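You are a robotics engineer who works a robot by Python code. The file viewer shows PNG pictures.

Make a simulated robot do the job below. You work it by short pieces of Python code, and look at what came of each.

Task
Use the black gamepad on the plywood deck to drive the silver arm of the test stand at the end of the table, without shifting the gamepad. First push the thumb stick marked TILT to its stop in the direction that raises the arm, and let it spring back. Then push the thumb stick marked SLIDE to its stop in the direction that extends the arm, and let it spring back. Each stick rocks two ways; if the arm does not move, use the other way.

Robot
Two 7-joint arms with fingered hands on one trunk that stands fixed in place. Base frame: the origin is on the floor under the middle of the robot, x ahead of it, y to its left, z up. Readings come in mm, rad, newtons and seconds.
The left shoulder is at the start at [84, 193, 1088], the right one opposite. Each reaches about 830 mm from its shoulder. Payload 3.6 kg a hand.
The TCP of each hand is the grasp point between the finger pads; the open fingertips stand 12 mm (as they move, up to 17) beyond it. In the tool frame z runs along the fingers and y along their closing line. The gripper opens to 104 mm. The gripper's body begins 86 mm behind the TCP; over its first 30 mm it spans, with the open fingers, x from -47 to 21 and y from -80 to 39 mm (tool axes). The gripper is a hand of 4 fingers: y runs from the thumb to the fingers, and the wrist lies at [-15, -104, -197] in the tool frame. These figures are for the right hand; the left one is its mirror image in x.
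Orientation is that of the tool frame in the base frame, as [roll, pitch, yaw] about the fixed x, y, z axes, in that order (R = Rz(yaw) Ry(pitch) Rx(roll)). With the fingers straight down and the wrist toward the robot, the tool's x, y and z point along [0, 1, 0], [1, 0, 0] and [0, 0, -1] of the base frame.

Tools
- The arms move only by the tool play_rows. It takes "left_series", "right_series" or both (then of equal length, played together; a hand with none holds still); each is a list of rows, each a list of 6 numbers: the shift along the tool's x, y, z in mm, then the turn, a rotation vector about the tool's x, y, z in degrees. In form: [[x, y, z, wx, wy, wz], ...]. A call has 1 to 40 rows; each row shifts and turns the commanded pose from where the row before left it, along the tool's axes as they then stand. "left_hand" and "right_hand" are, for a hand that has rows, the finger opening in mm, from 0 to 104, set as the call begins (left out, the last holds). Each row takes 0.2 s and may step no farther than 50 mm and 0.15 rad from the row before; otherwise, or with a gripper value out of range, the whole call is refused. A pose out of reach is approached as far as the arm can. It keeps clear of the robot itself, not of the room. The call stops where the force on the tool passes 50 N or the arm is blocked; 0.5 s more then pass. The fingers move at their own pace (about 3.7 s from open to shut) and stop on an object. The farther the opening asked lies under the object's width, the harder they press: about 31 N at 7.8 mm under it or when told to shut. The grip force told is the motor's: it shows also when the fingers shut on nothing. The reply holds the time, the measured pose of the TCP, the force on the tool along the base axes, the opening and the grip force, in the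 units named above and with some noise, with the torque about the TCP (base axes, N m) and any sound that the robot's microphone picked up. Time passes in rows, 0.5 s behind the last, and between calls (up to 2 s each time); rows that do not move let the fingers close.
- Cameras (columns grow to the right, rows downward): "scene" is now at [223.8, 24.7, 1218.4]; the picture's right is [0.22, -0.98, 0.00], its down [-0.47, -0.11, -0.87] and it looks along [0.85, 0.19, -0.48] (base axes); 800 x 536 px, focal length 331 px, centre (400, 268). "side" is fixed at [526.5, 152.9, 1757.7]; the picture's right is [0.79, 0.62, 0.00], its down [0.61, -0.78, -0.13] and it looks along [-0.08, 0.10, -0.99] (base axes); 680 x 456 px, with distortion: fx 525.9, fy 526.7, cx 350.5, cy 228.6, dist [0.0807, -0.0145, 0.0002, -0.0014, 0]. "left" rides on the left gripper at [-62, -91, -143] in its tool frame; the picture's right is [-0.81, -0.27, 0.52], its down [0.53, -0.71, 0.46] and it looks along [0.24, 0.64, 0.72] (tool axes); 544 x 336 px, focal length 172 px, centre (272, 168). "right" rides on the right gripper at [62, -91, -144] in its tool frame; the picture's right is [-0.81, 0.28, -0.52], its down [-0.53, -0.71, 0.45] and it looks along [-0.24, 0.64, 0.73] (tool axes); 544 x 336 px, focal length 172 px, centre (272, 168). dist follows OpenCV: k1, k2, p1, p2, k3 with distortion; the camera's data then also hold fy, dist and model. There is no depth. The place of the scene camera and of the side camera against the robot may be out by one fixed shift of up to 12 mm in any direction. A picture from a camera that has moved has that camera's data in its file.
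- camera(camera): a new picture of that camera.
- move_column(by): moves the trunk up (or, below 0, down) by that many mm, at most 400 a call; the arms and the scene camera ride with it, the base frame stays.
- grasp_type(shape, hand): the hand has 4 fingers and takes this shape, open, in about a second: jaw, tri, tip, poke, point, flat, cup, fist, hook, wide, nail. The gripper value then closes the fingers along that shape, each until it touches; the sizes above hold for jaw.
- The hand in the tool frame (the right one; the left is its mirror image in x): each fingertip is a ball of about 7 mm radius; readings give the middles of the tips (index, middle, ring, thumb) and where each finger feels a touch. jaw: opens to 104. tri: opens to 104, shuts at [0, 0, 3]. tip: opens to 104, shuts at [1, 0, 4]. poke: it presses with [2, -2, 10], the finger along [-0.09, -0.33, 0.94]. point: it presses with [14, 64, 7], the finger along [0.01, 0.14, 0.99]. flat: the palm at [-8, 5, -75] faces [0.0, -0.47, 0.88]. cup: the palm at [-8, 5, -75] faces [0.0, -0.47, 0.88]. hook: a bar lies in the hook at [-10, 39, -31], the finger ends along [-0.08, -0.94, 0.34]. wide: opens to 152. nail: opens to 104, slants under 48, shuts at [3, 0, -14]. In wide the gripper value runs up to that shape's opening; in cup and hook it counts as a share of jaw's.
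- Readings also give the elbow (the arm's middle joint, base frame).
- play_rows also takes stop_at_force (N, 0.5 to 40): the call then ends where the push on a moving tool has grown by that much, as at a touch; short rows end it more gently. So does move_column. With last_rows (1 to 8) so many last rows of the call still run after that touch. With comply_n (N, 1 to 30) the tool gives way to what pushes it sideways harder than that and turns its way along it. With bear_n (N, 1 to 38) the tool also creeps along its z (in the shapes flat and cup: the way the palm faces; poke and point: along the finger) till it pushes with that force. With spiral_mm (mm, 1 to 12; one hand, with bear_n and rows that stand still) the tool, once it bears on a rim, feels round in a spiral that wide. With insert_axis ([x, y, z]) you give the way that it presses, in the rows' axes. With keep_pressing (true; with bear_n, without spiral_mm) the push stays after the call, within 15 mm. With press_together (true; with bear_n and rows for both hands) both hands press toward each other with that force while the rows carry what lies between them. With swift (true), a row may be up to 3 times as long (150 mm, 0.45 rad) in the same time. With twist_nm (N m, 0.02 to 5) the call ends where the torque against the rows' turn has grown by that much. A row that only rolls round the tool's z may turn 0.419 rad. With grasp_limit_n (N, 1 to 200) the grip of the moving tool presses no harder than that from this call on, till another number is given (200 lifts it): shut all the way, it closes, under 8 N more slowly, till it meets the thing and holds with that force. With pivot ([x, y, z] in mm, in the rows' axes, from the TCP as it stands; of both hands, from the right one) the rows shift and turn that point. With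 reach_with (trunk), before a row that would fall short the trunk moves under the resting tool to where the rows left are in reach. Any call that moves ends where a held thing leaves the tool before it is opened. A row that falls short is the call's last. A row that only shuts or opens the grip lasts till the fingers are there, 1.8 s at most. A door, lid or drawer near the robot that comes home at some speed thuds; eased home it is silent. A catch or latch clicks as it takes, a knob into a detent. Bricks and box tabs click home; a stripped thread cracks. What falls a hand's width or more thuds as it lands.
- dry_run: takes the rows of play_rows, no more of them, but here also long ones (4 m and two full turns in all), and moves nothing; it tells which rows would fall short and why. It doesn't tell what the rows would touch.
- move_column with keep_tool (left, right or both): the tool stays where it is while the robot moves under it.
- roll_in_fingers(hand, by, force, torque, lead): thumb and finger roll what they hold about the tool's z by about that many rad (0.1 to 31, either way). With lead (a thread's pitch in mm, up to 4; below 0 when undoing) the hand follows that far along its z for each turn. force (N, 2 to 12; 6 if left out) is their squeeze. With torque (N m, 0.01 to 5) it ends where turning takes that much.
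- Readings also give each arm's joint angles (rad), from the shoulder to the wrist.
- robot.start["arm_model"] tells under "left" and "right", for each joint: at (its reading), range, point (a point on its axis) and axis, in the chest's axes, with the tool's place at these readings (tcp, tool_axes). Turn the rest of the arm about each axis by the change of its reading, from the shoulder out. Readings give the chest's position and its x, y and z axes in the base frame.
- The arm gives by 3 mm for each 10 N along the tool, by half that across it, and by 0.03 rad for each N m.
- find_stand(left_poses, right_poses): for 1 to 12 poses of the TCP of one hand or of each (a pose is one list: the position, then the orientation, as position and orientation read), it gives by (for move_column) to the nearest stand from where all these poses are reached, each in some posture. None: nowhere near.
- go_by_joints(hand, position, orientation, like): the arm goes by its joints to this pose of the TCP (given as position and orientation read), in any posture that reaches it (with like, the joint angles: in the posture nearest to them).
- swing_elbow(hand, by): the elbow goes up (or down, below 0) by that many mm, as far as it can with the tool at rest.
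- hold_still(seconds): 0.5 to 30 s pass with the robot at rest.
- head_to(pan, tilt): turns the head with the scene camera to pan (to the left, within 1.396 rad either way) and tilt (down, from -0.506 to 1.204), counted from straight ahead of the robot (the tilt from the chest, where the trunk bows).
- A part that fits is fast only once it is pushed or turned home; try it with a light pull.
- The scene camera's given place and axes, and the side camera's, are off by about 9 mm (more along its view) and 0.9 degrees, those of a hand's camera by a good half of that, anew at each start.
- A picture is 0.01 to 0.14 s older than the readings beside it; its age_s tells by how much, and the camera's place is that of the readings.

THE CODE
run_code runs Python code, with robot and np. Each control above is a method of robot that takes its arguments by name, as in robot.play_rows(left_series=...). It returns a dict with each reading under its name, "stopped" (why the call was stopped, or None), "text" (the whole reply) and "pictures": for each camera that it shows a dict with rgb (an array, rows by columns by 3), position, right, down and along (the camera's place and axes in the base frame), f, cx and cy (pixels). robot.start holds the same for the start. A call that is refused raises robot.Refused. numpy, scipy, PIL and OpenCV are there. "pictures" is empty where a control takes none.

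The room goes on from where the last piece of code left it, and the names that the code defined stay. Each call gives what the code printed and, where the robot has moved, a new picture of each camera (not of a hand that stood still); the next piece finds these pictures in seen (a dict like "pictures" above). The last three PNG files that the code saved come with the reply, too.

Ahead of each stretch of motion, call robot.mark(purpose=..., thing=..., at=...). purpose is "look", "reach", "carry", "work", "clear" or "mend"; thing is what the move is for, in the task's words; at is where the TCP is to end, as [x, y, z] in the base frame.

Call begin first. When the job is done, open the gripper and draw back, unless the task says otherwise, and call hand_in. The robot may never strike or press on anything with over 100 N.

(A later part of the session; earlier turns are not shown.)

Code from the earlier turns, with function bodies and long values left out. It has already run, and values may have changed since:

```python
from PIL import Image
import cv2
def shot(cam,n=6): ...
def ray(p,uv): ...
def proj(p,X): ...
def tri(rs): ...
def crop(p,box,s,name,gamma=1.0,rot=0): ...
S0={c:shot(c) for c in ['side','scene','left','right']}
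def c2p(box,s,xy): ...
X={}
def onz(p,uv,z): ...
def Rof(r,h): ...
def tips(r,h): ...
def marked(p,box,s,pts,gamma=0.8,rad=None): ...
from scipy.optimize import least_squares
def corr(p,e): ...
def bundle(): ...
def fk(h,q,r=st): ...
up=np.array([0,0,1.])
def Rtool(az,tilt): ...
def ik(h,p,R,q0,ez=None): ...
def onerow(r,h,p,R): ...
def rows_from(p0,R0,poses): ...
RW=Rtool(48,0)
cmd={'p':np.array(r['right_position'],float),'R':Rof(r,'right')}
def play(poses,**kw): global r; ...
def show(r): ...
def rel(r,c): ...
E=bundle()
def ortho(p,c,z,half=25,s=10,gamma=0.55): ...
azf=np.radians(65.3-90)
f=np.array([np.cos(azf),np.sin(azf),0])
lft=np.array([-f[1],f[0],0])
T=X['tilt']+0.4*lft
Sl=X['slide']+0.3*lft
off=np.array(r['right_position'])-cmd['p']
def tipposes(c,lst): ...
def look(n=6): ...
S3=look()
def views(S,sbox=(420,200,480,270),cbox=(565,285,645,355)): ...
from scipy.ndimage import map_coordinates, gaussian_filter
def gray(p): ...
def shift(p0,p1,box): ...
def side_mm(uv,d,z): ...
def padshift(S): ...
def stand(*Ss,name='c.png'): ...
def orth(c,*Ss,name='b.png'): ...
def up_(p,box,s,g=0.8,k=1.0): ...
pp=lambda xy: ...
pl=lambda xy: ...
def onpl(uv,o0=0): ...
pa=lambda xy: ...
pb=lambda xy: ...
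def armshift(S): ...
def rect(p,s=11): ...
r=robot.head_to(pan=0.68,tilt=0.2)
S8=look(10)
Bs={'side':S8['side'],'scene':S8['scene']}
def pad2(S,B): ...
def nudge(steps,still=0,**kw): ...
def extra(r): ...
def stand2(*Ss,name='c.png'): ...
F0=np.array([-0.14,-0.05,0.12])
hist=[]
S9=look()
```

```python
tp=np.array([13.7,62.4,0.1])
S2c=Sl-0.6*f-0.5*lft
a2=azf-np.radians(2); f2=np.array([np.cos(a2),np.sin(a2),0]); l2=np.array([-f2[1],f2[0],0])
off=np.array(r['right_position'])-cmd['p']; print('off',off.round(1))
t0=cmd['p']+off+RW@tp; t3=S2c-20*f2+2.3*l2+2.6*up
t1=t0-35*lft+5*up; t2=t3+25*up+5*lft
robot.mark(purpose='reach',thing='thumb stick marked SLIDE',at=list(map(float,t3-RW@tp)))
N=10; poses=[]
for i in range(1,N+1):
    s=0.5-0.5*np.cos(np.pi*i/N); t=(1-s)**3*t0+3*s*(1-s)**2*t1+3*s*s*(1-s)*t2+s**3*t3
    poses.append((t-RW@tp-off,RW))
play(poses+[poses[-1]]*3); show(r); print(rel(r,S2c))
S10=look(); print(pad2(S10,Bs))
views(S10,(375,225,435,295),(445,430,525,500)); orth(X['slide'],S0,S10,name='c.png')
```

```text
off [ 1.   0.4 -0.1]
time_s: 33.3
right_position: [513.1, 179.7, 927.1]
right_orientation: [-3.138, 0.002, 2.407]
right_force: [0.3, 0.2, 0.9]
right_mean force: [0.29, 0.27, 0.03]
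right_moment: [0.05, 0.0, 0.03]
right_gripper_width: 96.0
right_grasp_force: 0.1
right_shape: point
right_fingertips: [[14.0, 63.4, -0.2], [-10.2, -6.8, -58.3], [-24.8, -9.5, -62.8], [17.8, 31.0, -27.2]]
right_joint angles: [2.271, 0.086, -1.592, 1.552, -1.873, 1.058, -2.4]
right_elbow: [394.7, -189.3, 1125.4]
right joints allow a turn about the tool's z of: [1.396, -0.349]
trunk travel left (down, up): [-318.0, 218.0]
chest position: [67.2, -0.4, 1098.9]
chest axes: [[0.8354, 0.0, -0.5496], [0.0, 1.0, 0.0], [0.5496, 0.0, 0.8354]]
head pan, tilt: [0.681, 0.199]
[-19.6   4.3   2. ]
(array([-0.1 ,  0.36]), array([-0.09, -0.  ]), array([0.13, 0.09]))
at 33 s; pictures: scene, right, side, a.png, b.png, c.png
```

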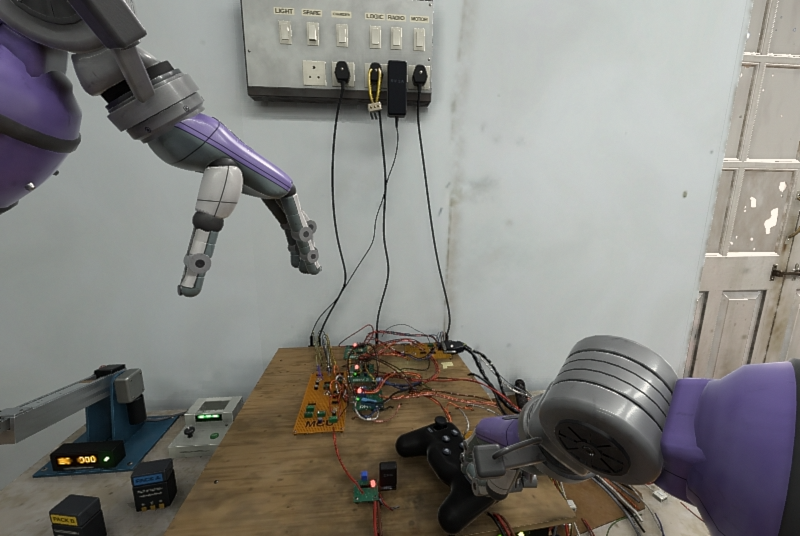

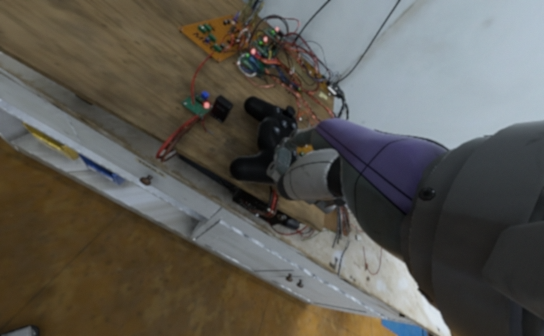

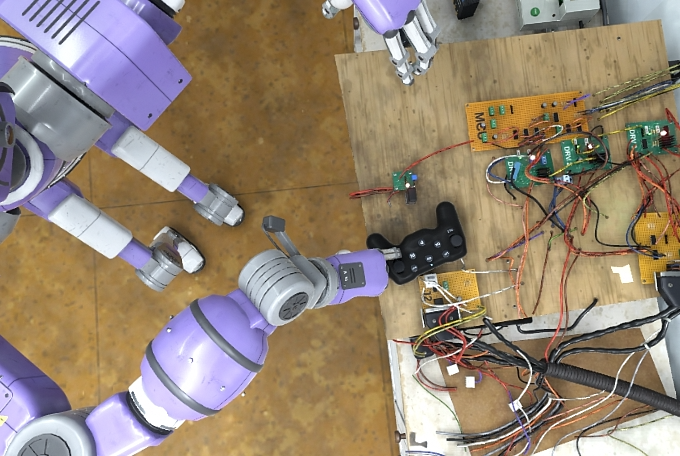

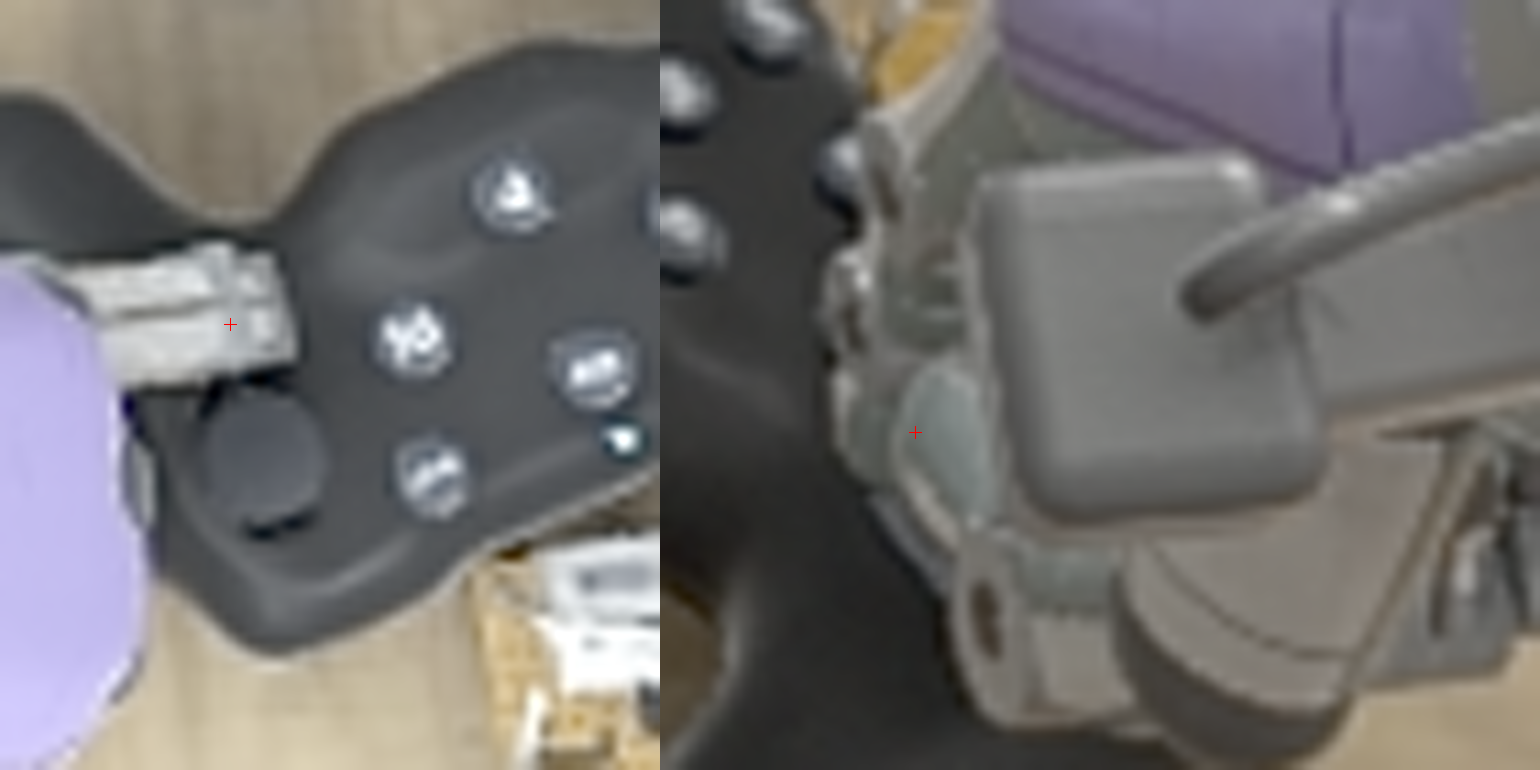

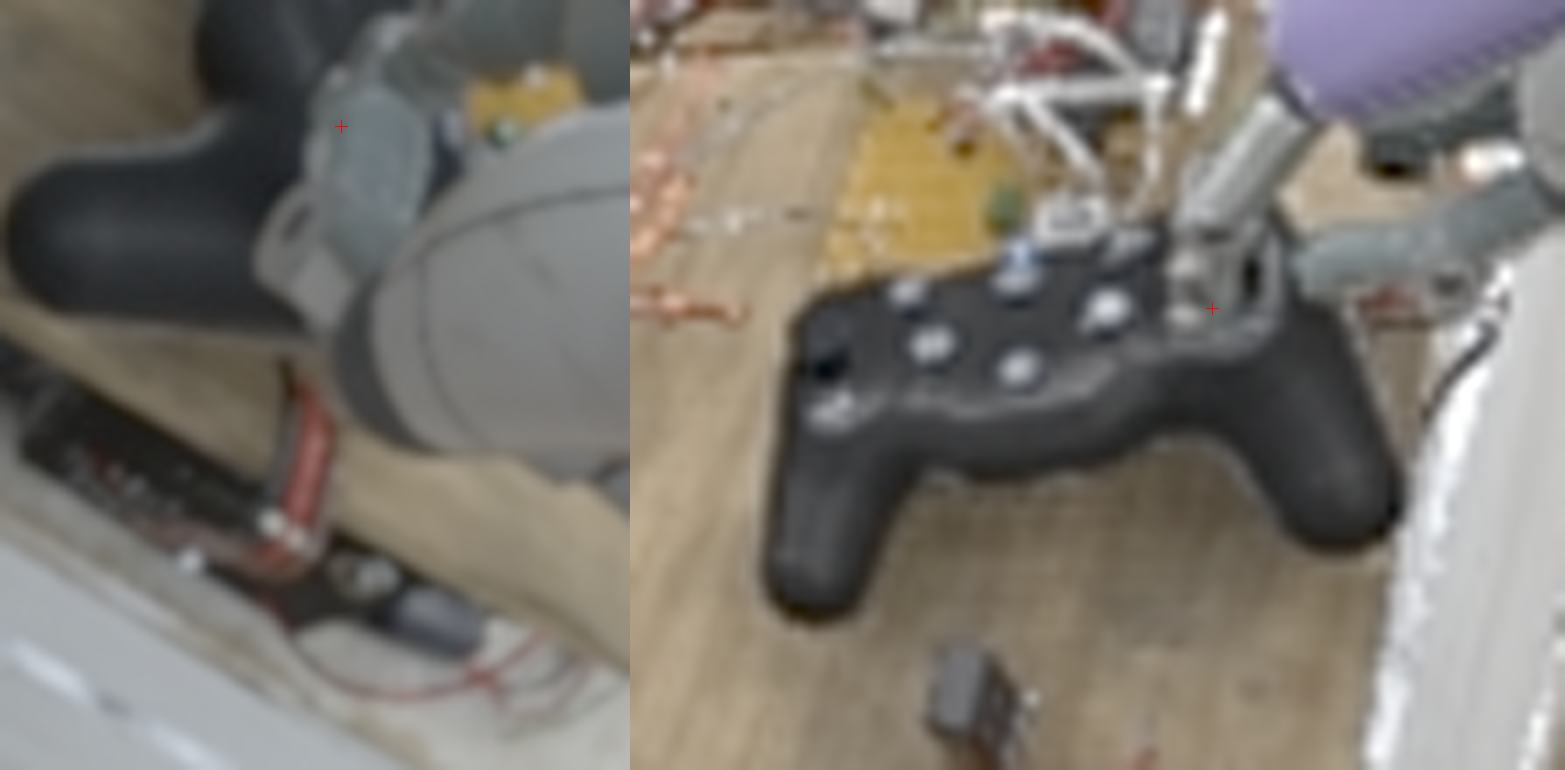

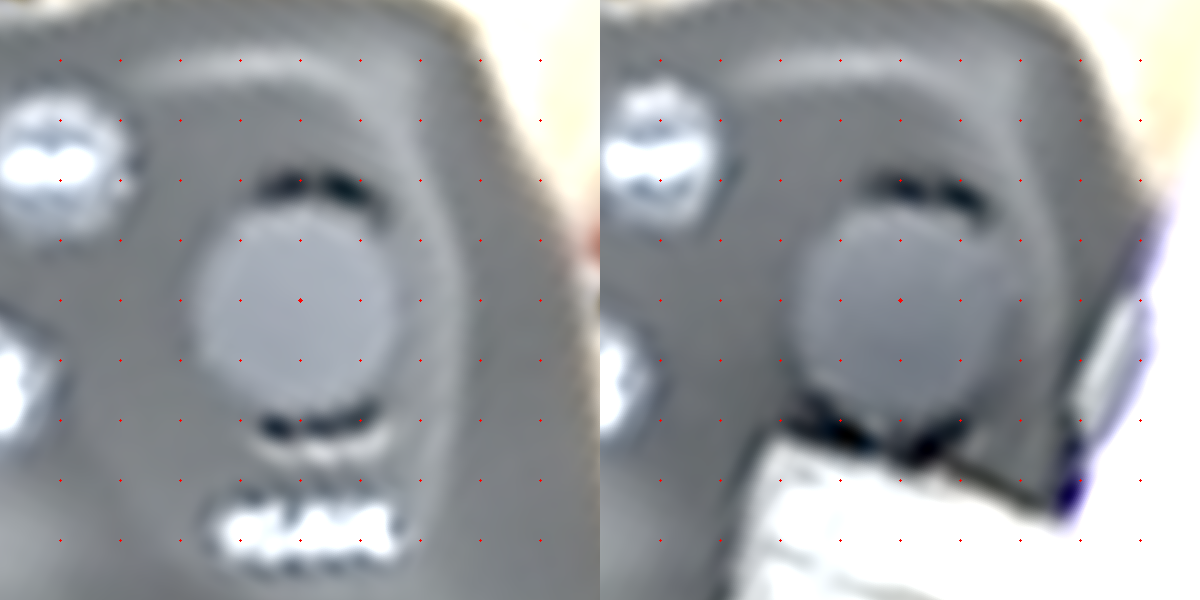

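```python
def pad3(S,B):
    a=side_mm((424,252),shift(B['side'],S['side'],(409,236,450,264)),917)
    ref=shift(B['scene'],S['scene'],(350,460,385,503))
    return a,(shift(B['scene'],S['scene'],(391,430,416,459))-ref).round(2),(shift(B['scene'],S['scene'],(434,503,468,533))-ref).round(2)
robot.mark(purpose='work',thing='thumb stick marked SLIDE',at=list(map(float,np.array(r['right_position'])+14.5*f2+2*up)))
nudge([(2,-.3,.3),(2,-.2,.3),(1.8,-.1,.45),(1.8,-.1,.45),(1.6,-.1,.35),(1.4,-.1,.25)],still=3)
show(r); print(rel(r,S2c))
S11={c:shot(c,1) for c in ['side','scene']}; print(pad3(S11,S10)); orth(X['slide'],S10,S11); stand2(S10,S11)
```

```text
time_s: 35.6
right_position: [521.7, 174.4, 929.8]
right_orientation: [-3.139, 0.002, 2.408]
right_force: [-1.4, 0.1, 1.5]
right_mean force: [-0.24, 0.29, 0.12]
right_moment: [0.03, -0.04, 0.09]
right_gripper_width: 0.1
right_grasp_force: 0.0
right_shape: point
right_fingertips: [[14.0, 63.4, -0.2], [-10.2, -6.8, -58.3], [-24.8, -9.5, -62.8], [17.8, 31.0, -27.2]]
right_touch: [[8.1, 63.2, 2.3], -, -, -]
right_joint angles: [2.269, 0.098, -1.585, 1.531, -1.854, 1.052, -2.44]
right_elbow: [392.8, -192.4, 1123.7]
right joints allow a turn about the tool's z of: [1.396, -0.349]
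trunk travel left (down, up): [-318.0, 218.0]
chest position: [67.1, -0.4, 1098.9]
chest axes: [[0.8355, 0.0, -0.5495], [0.0, 1.0, 0.0], [0.5495, 0.0, 0.8355]]
head pan, tilt: [0.681, 0.199]
[-9.6  3.1  4.8]
(array([ 0.02, -0.12]), array([-0.09,  0.12]), array([0.18, 0.14]))
at 36 s; pictures: scene, right, side, b.png, c.png
```

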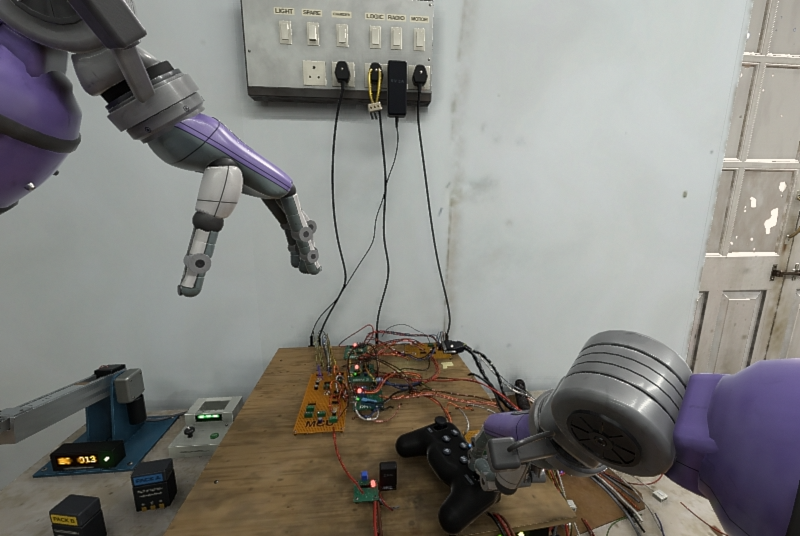

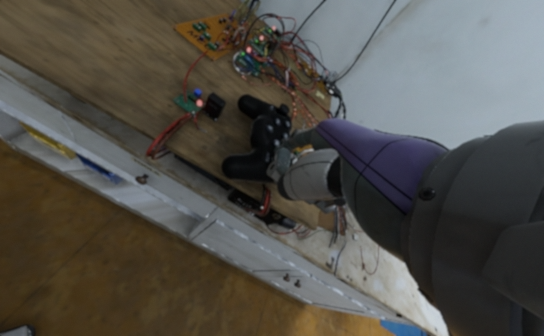

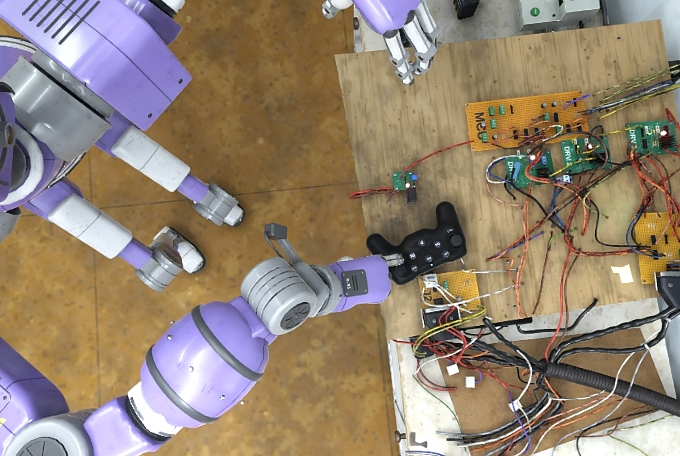

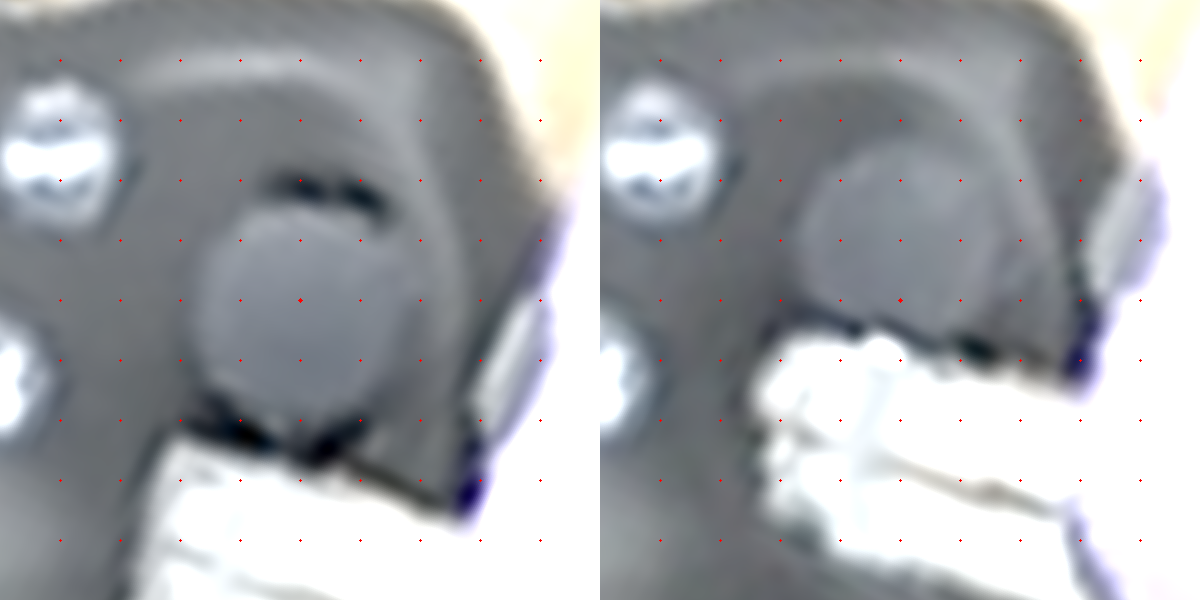

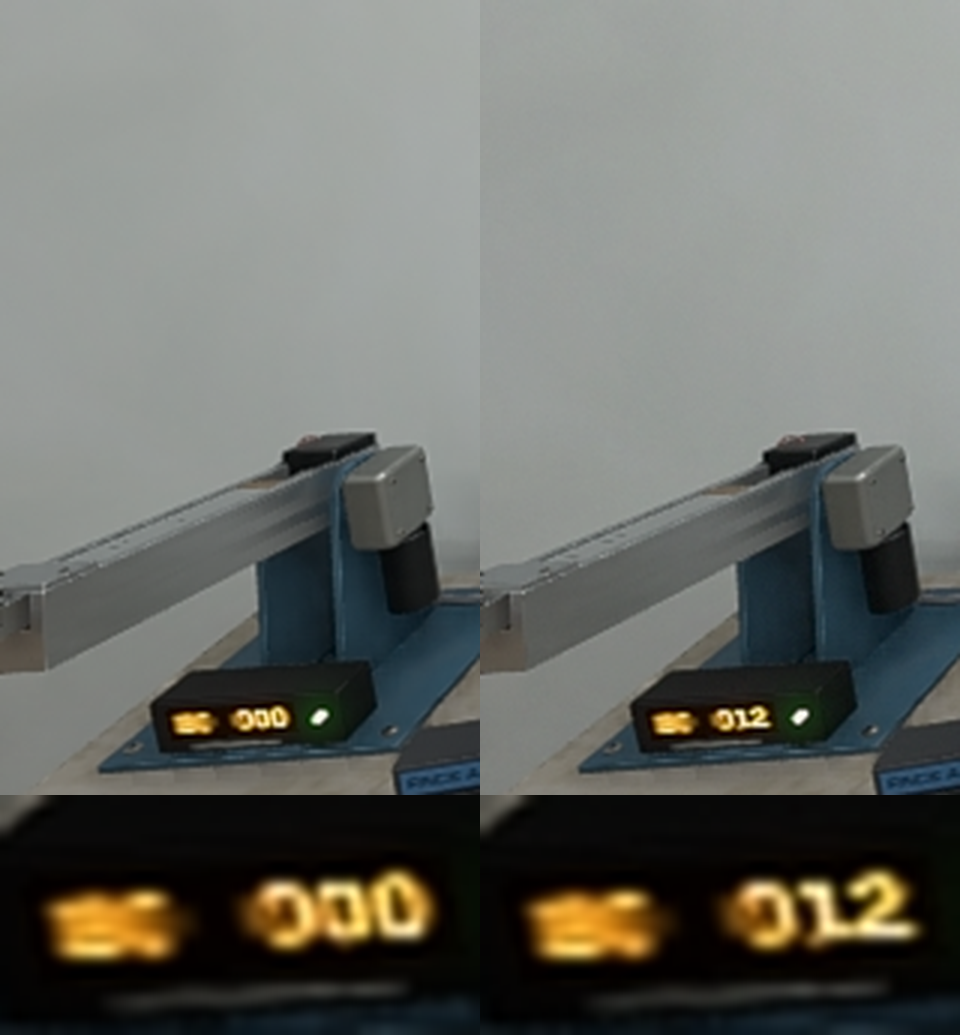

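```python
F1=np.array([0.2,0.15,0.05]); hist=[]
for stps in [[(1.6,-.2,-.1),(1.4,-.2,-.2)],[(0.9,-.1,-.1)],[(0.7,0,-.1)],[(0.6,0,0)],[(0.6,0,0)]]:
    nudge(stps,still=3)
    S={c:shot(c,1) for c in ['side','scene']}; hist.append(S); ps=pad3(S,S11)
    Ff=-(np.array(r['right_mean force'])-F1)@f
    print(r['time_s'],rel(r,S2c),round(Ff,2),r['right_mean force'],r['right_fingertips'][0],r.get('right_touch'),ps,extra(r))
    if abs(ps[0][0])>0.3 or Ff>1.7 or ps[2][1]<-0.55: break
orth(X['slide'],*hist[-3:]); stand2(*hist[-3:])
```

```text
38.9 [-6.4  1.8  5. ] 1.0 [-0.84, 0.28, 0.44] [14.3, 61.6, 0.1] [[7.6, 63.0, 2.1], None, None, None] (array([-0.81, -0.97]), array([-0.86,  1.2 ]), array([1.85, 1.19])) []
at 39 s; pictures: scene, side, b.png, c.png
```

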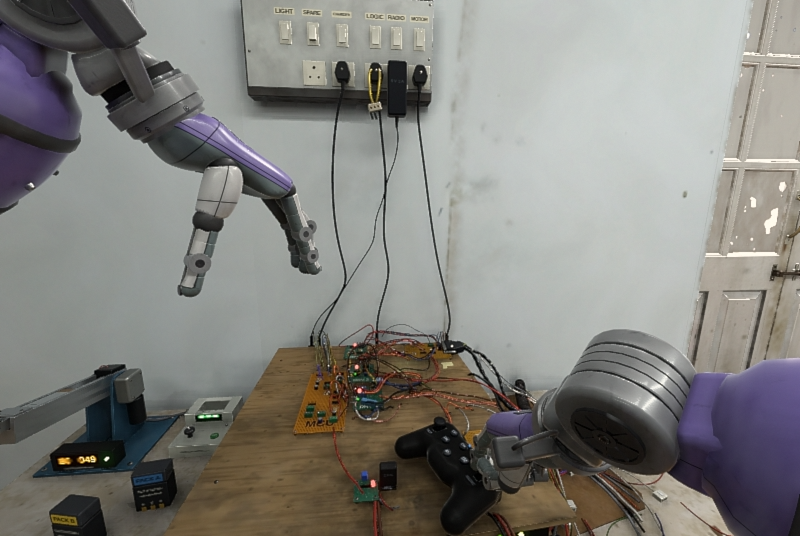

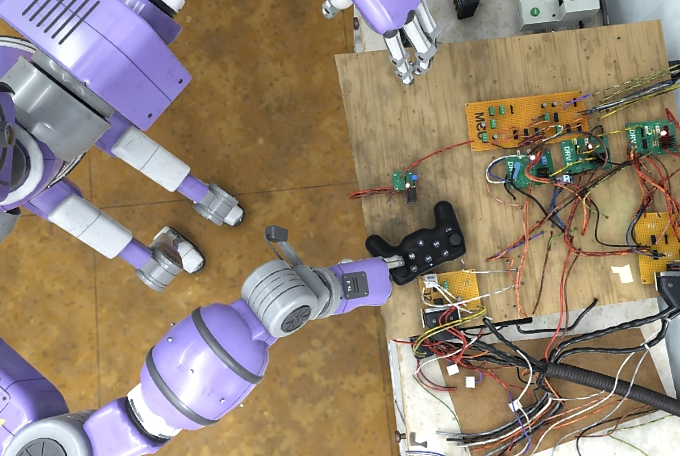

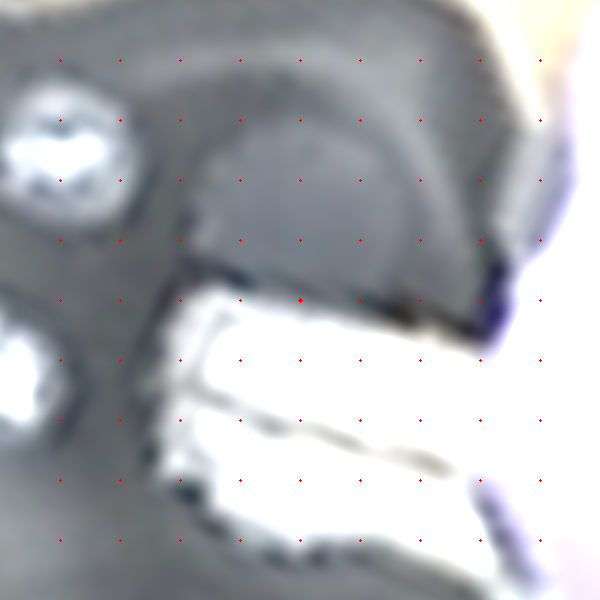

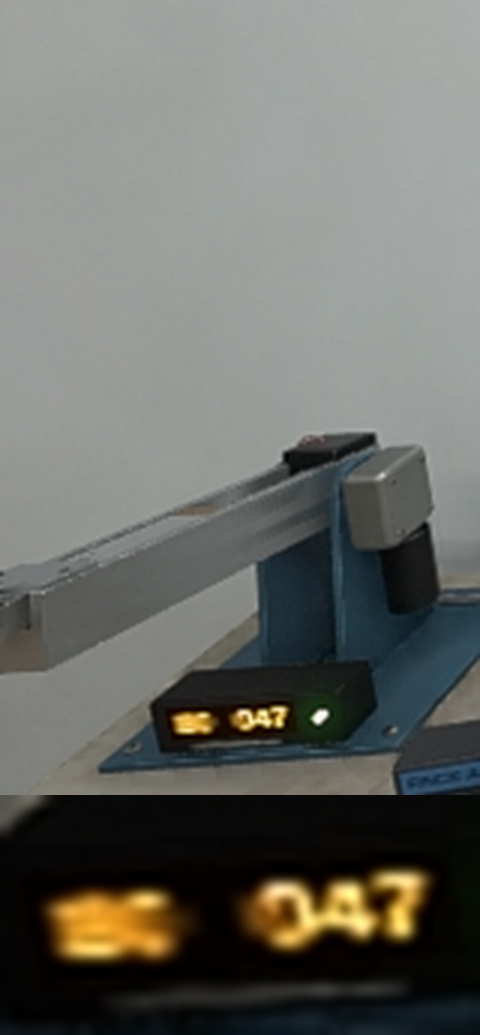

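```python
S12={c:shot(c,5) for c in ['side']}; S12['scene']=shot('scene',1)
Cs=corr(S0['side'],E['side']); Cpad=(X['tilt']+X['slide'])/2
def padpose(S,lr=(-36,42),fr=(-27,22)):
    A,B=np.meshgrid(np.arange(*fr,1.0),np.arange(*lr,1.0)); A=A.ravel();B=B.ravel()
    def samp(g,v):
        c,s=np.cos(np.radians(v[2])),np.sin(np.radians(v[2]))
        W=Cpad*[1,1,0]+917*up+(c*A-s*B+v[0])[:,None]*f+(s*A+c*B+v[1])[:,None]*lft
        uv=proj(Cs,W); return map_coordinates(g,[uv[:,1],uv[:,0]],order=1)
    g0=gaussian_filter(gray(S0['side']),1); g1=gaussian_filter(gray(S['side']),1); t=samp(g0,[0,0,0])
    return least_squares(lambda v:v[3]*samp(g1,v)+v[4]-t,[.5,-.5,-.5,1,0]).x[:3]
def padortho(S,v,l0,s=14):
    g=np.arange(-20,20,1/s)+.5/s; Lg,Fg=np.meshgrid(-g+l0,-g+4); A=Fg.ravel();B=Lg.ravel()
    c,sn=np.cos(np.radians(v[2])),np.sin(np.radians(v[2]))
    uv=proj(Cs,Cpad+(c*A-sn*B+v[0])[:,None]*f+(sn*A+c*B+v[1])[:,None]*lft).reshape(len(g),len(g),2).astype(np.float32)
    o=np.clip(cv2.remap(np.asarray(S['side']['rgb']).astype(np.float32),uv[...,0],uv[...,1],cv2.INTER_CUBIC)*3.6-20,0,255).astype(np.uint8).copy()
    for k in range(-10,24,2): cv2.line(o,(20*s-(14 if k%10==0 else 5),(24-k)*s),(20*s+(14 if k%10==0 else 5),(24-k)*s),(255,0,0),1)
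    return o
vs=[padpose(S) for S in [S10,S11,hist[-1],S12]]; print(np.round(vs,2))
Image.fromarray(np.hstack([padortho(S,v,-50) for S,v in zip([S10,S11,S12],[vs[0],vs[1],vs[3]])])).save('a.png')
stand2(hist[-1],S12)
```

```text
[[ 1.47 -0.01 -2.11]
 [ 1.52 -0.14 -1.85]
 [ 0.9  -0.98 -0.14]
 [ 0.03 -1.67  1.73]]
at 42 s; pictures: a.png, c.png
```

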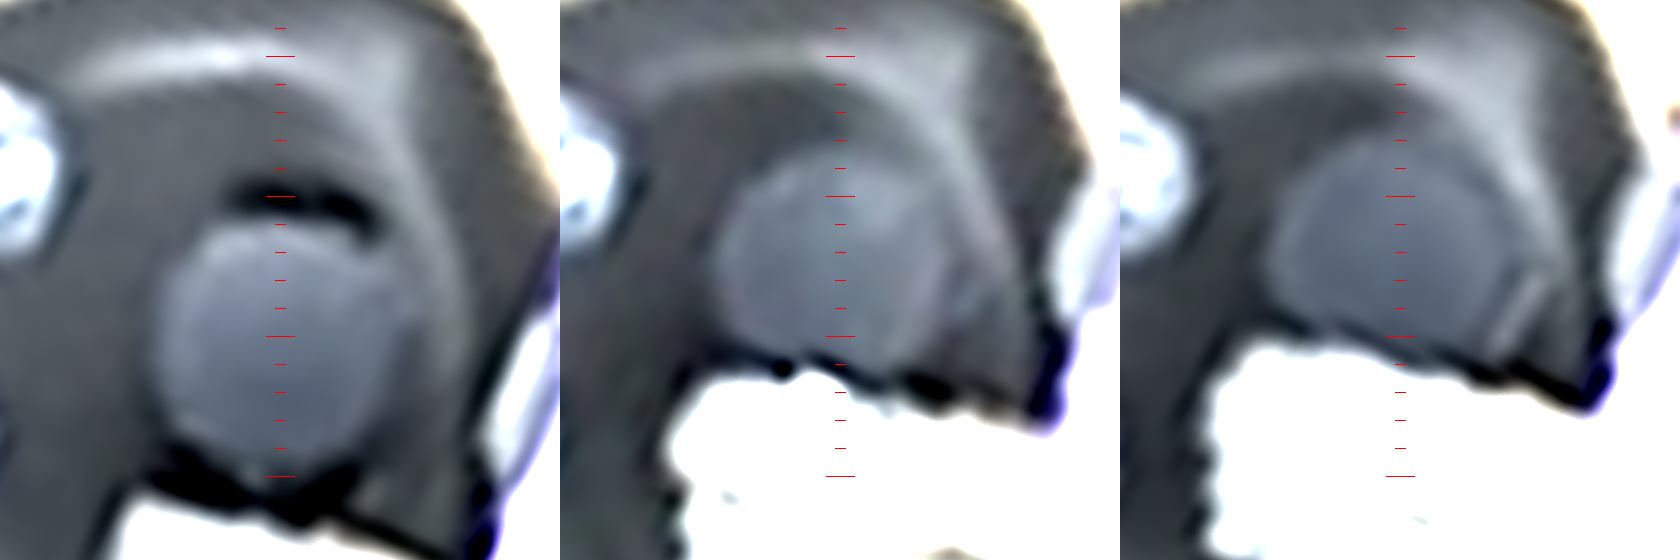

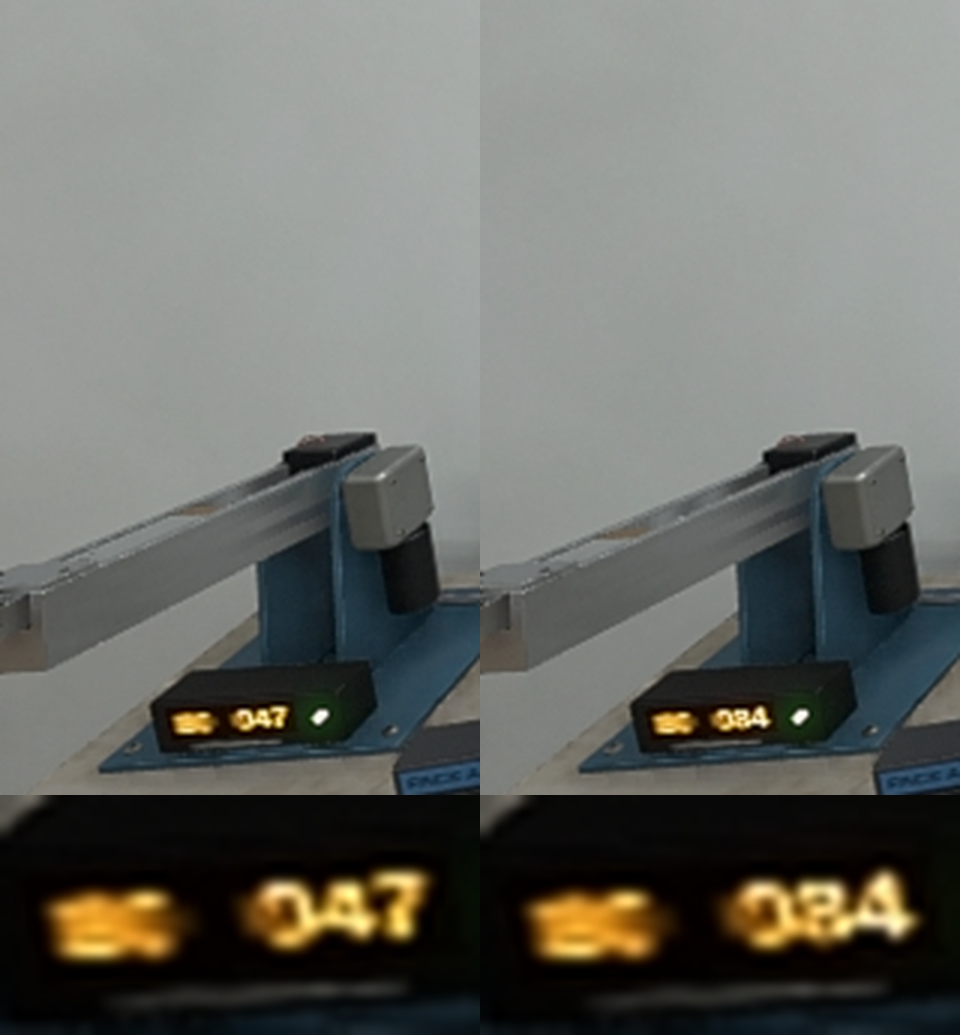

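```python
robot.mark(purpose='mend',thing='thumb stick marked SLIDE',at=list(map(float,np.array(r['right_position'])-9.5*f-8.3*lft-2*up)))
nudge([(-3,0,-.3),(-3,-.1,-.6),(-2.2,-1,-.6),(-1,-3,-.3),(-.3,-3,-.2),(0,-1.2,0)],still=3)
show(r); print(rel(r,S2c))
S13=look(); v=padpose(S13); print(v.round(2))
views(S13,(375,225,435,295),(445,430,525,500))
Image.fromarray(np.hstack([padortho(S10,vs[0],-50),padortho(S13,v,-50)])).save('b.png'); stand2(S12,S13)
```

```text
time_s: 43.7
right_position: [513.3, 168.0, 927.2]
right_orientation: [-3.14, 0.002, 2.406]
right_force: [0.8, -1.4, 0.5]
right_mean force: [-0.01, -0.19, 0.08]
right_moment: [0.0, 0.01, 0.01]
right_gripper_width: 0.1
right_grasp_force: 0.0
right_shape: point
right_fingertips: [[13.8, 63.6, -0.3], [-10.2, -6.8, -58.3], [-24.8, -9.5, -62.8], [17.8, 31.0, -27.2]]
right_joint angles: [2.271, 0.122, -1.59, 1.592, -1.874, 1.059, -2.398]
right_elbow: [395.1, -199.2, 1123.2]
right joints allow a turn about the tool's z of: [1.396, -0.349]
trunk travel left (down, up): [-318.0, 218.0]
chest position: [67.2, -0.4, 1098.9]
chest axes: [[0.8354, 0.0, -0.5496], [0.0, 1.0, 0.0], [0.5496, 0.0, 0.8354]]
head pan, tilt: [0.681, 0.199]
[-14.2  -6.1   2.4]
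[ 0.01 -1.79  1.72]
at 44 s; pictures: scene, right, side, a.png, b.png, c.png
```

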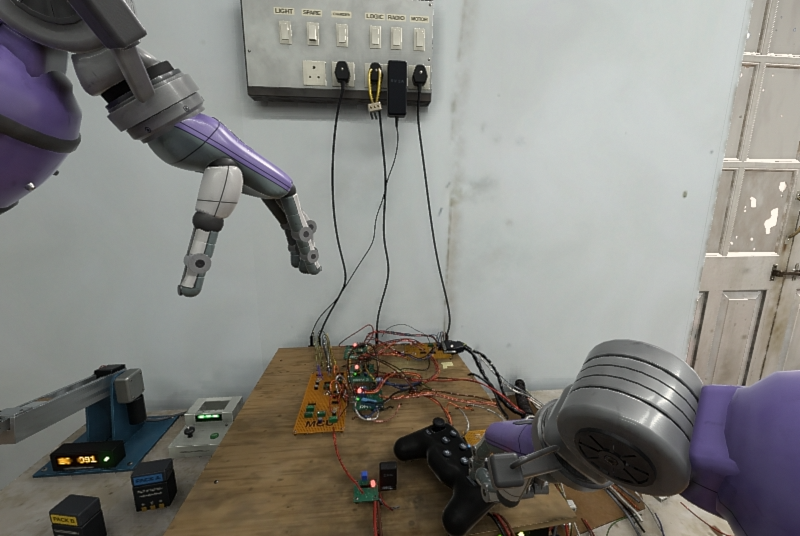

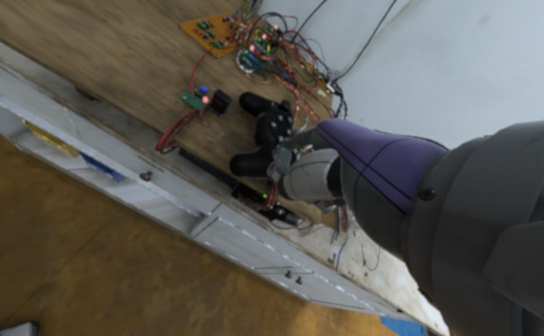

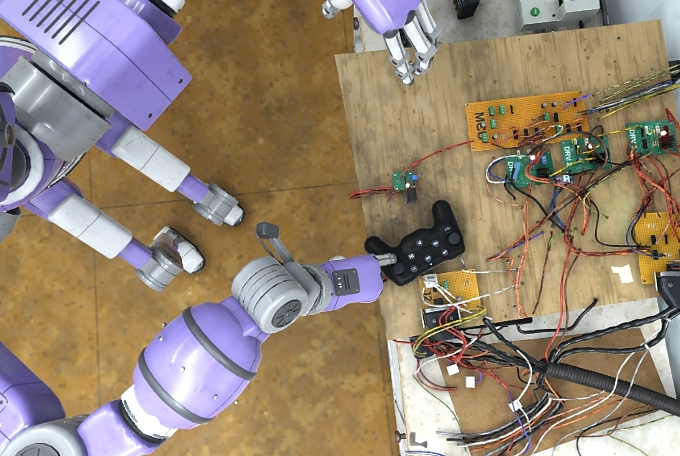

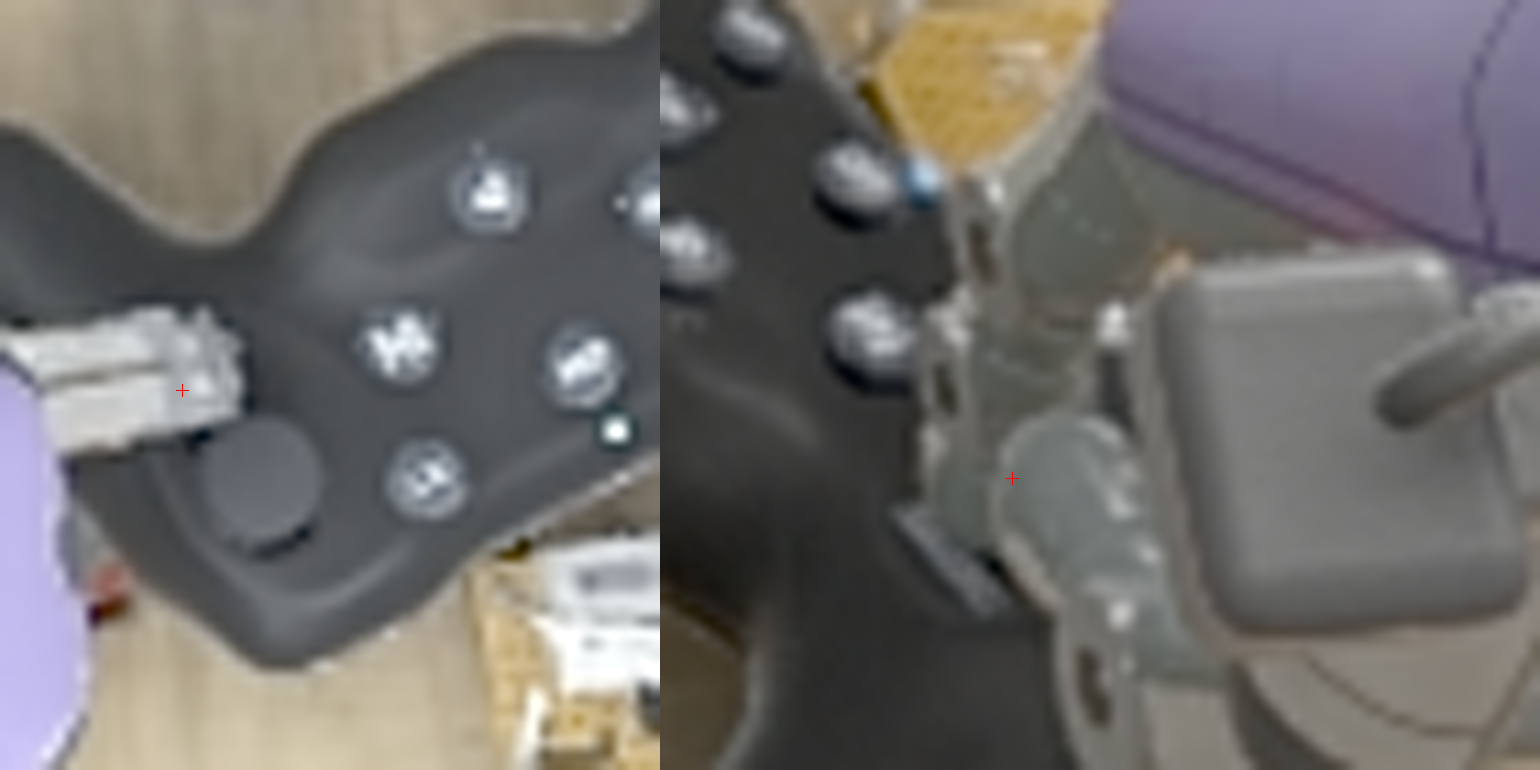

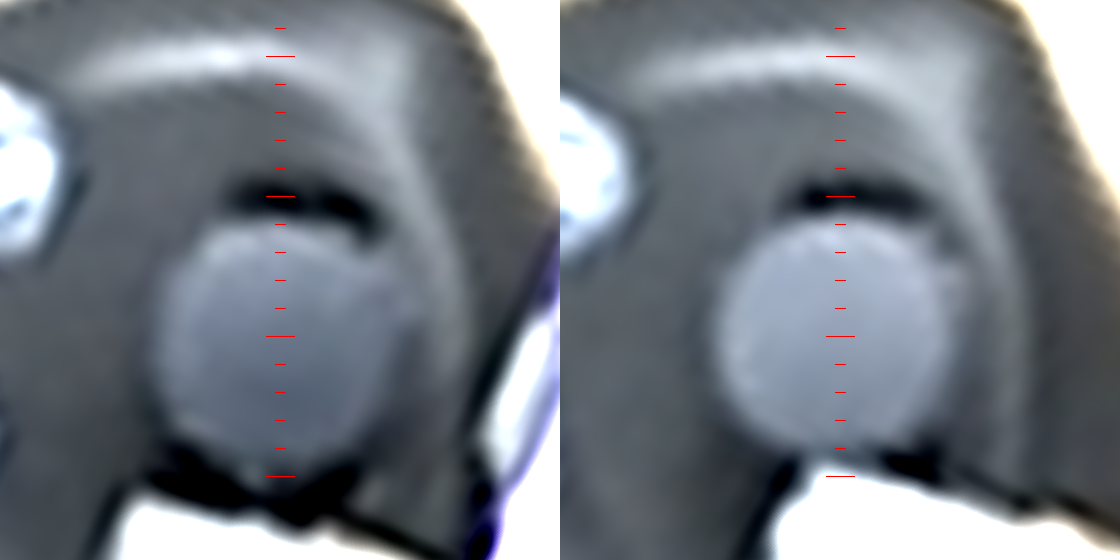

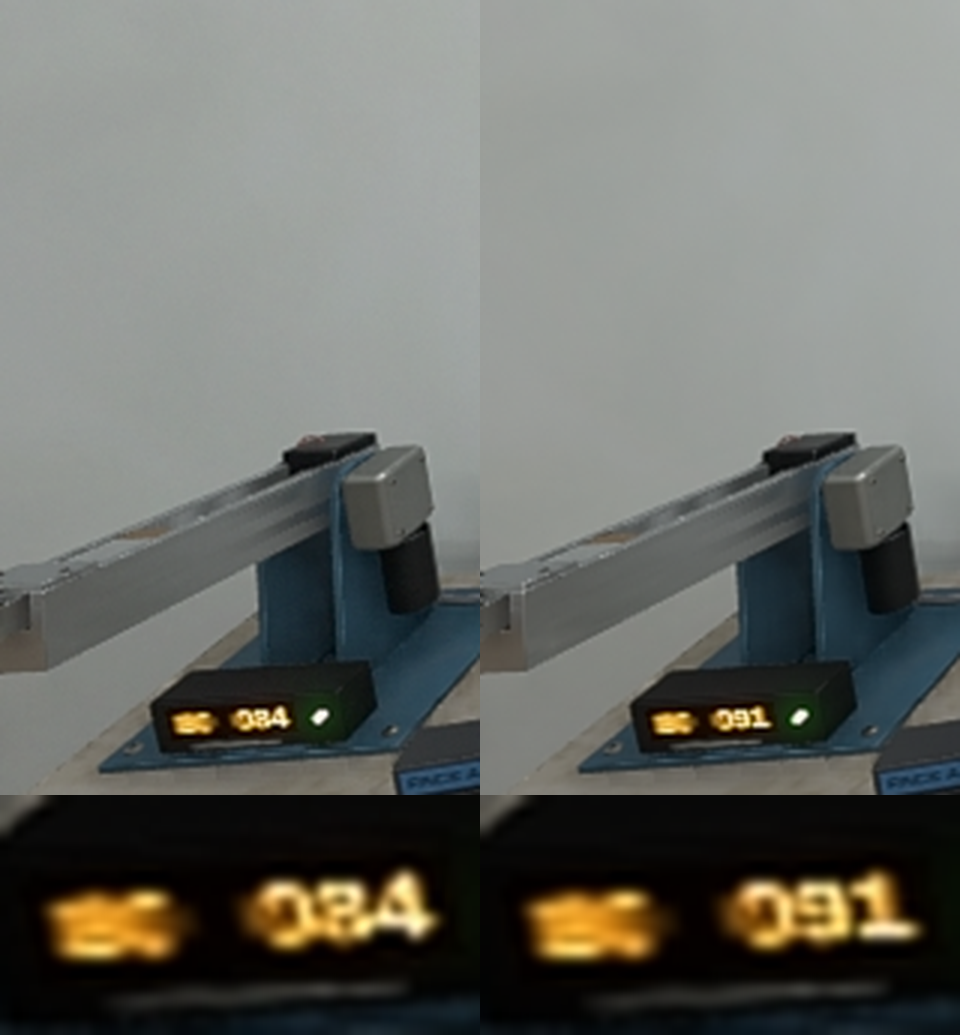

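```python
F1=np.array([0.05,-0.05,0.07]); hist=[]; vv=[]
robot.mark(purpose='work',thing='thumb stick marked SLIDE',at=list(map(float,np.array(r['right_position'])+11.5*f+1*lft+1.8*up)))
tot=0
for stps in [[(1.8,.15,.2),(2,.15,.55),(2,.15,.5),(1.8,.15,.3),(1.5,.15,.15),(1.2,.12,.05)],[(0.9,.1,0)],[(0.7,.06,0)],[(0.7,.06,0)],[(0.6,.05,0)]]:
    nudge(stps,still=3); tot+=sum(s[0] for s in stps)
    S={c:shot(c,1) for c in ['side','scene']}; hist.append(S); ps=pad3(S,S13); w=padpose(S); vv.append(w)
    Ff=-(np.array(r['right_mean force'])-F1)@f
    print(r['time_s'],round(tot,1),rel(r,S2c),round(Ff,2),r['right_mean force'],r['right_fingertips'][0],r.get('right_touch'),w.round(2),ps[1:],extra(r))
    if abs(w[2]-v[2])>1.0 or Ff>1.7 or max(ps[1][1],ps[2][1])<-0.5: break
robot.mark(purpose='clear',thing='thumb stick marked SLIDE',at=list(map(float,np.array(r['right_position'])-tot*f-1.5*up)))
nudge([(-tot*k,-.03*tot*k,h) for k,h in [(.22,0),(.28,-.3),(.28,-.6),(.22,-.5)]])
print(r['time_s'],extra(r),r.get('right_touch'))
S14=look(); w=padpose(S14); print(w.round(2))
Image.fromarray(np.hstack([padortho(S,u,-50,s=9) for S,u in zip(hist+[S14],vv+[w])])).save('b.png'); stand2(hist[0],hist[-1],S14)
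```

```text
45.8 10.3 [-5.  -8.4  3.9] 1.13 [-1.04, 0.29, 0.15] [12.8, 60.9, 0.4] [[8.2, 65.1, 2.5], None, None, None] [-0.94 -2.84  4.44] (array([-1.28,  2.09]), array([3.08, 1.28])) []
47.1 [] None
[-0.97 -2.88  4.44]
at 47 s; pictures: scene, right, side, b.png, c.png
```

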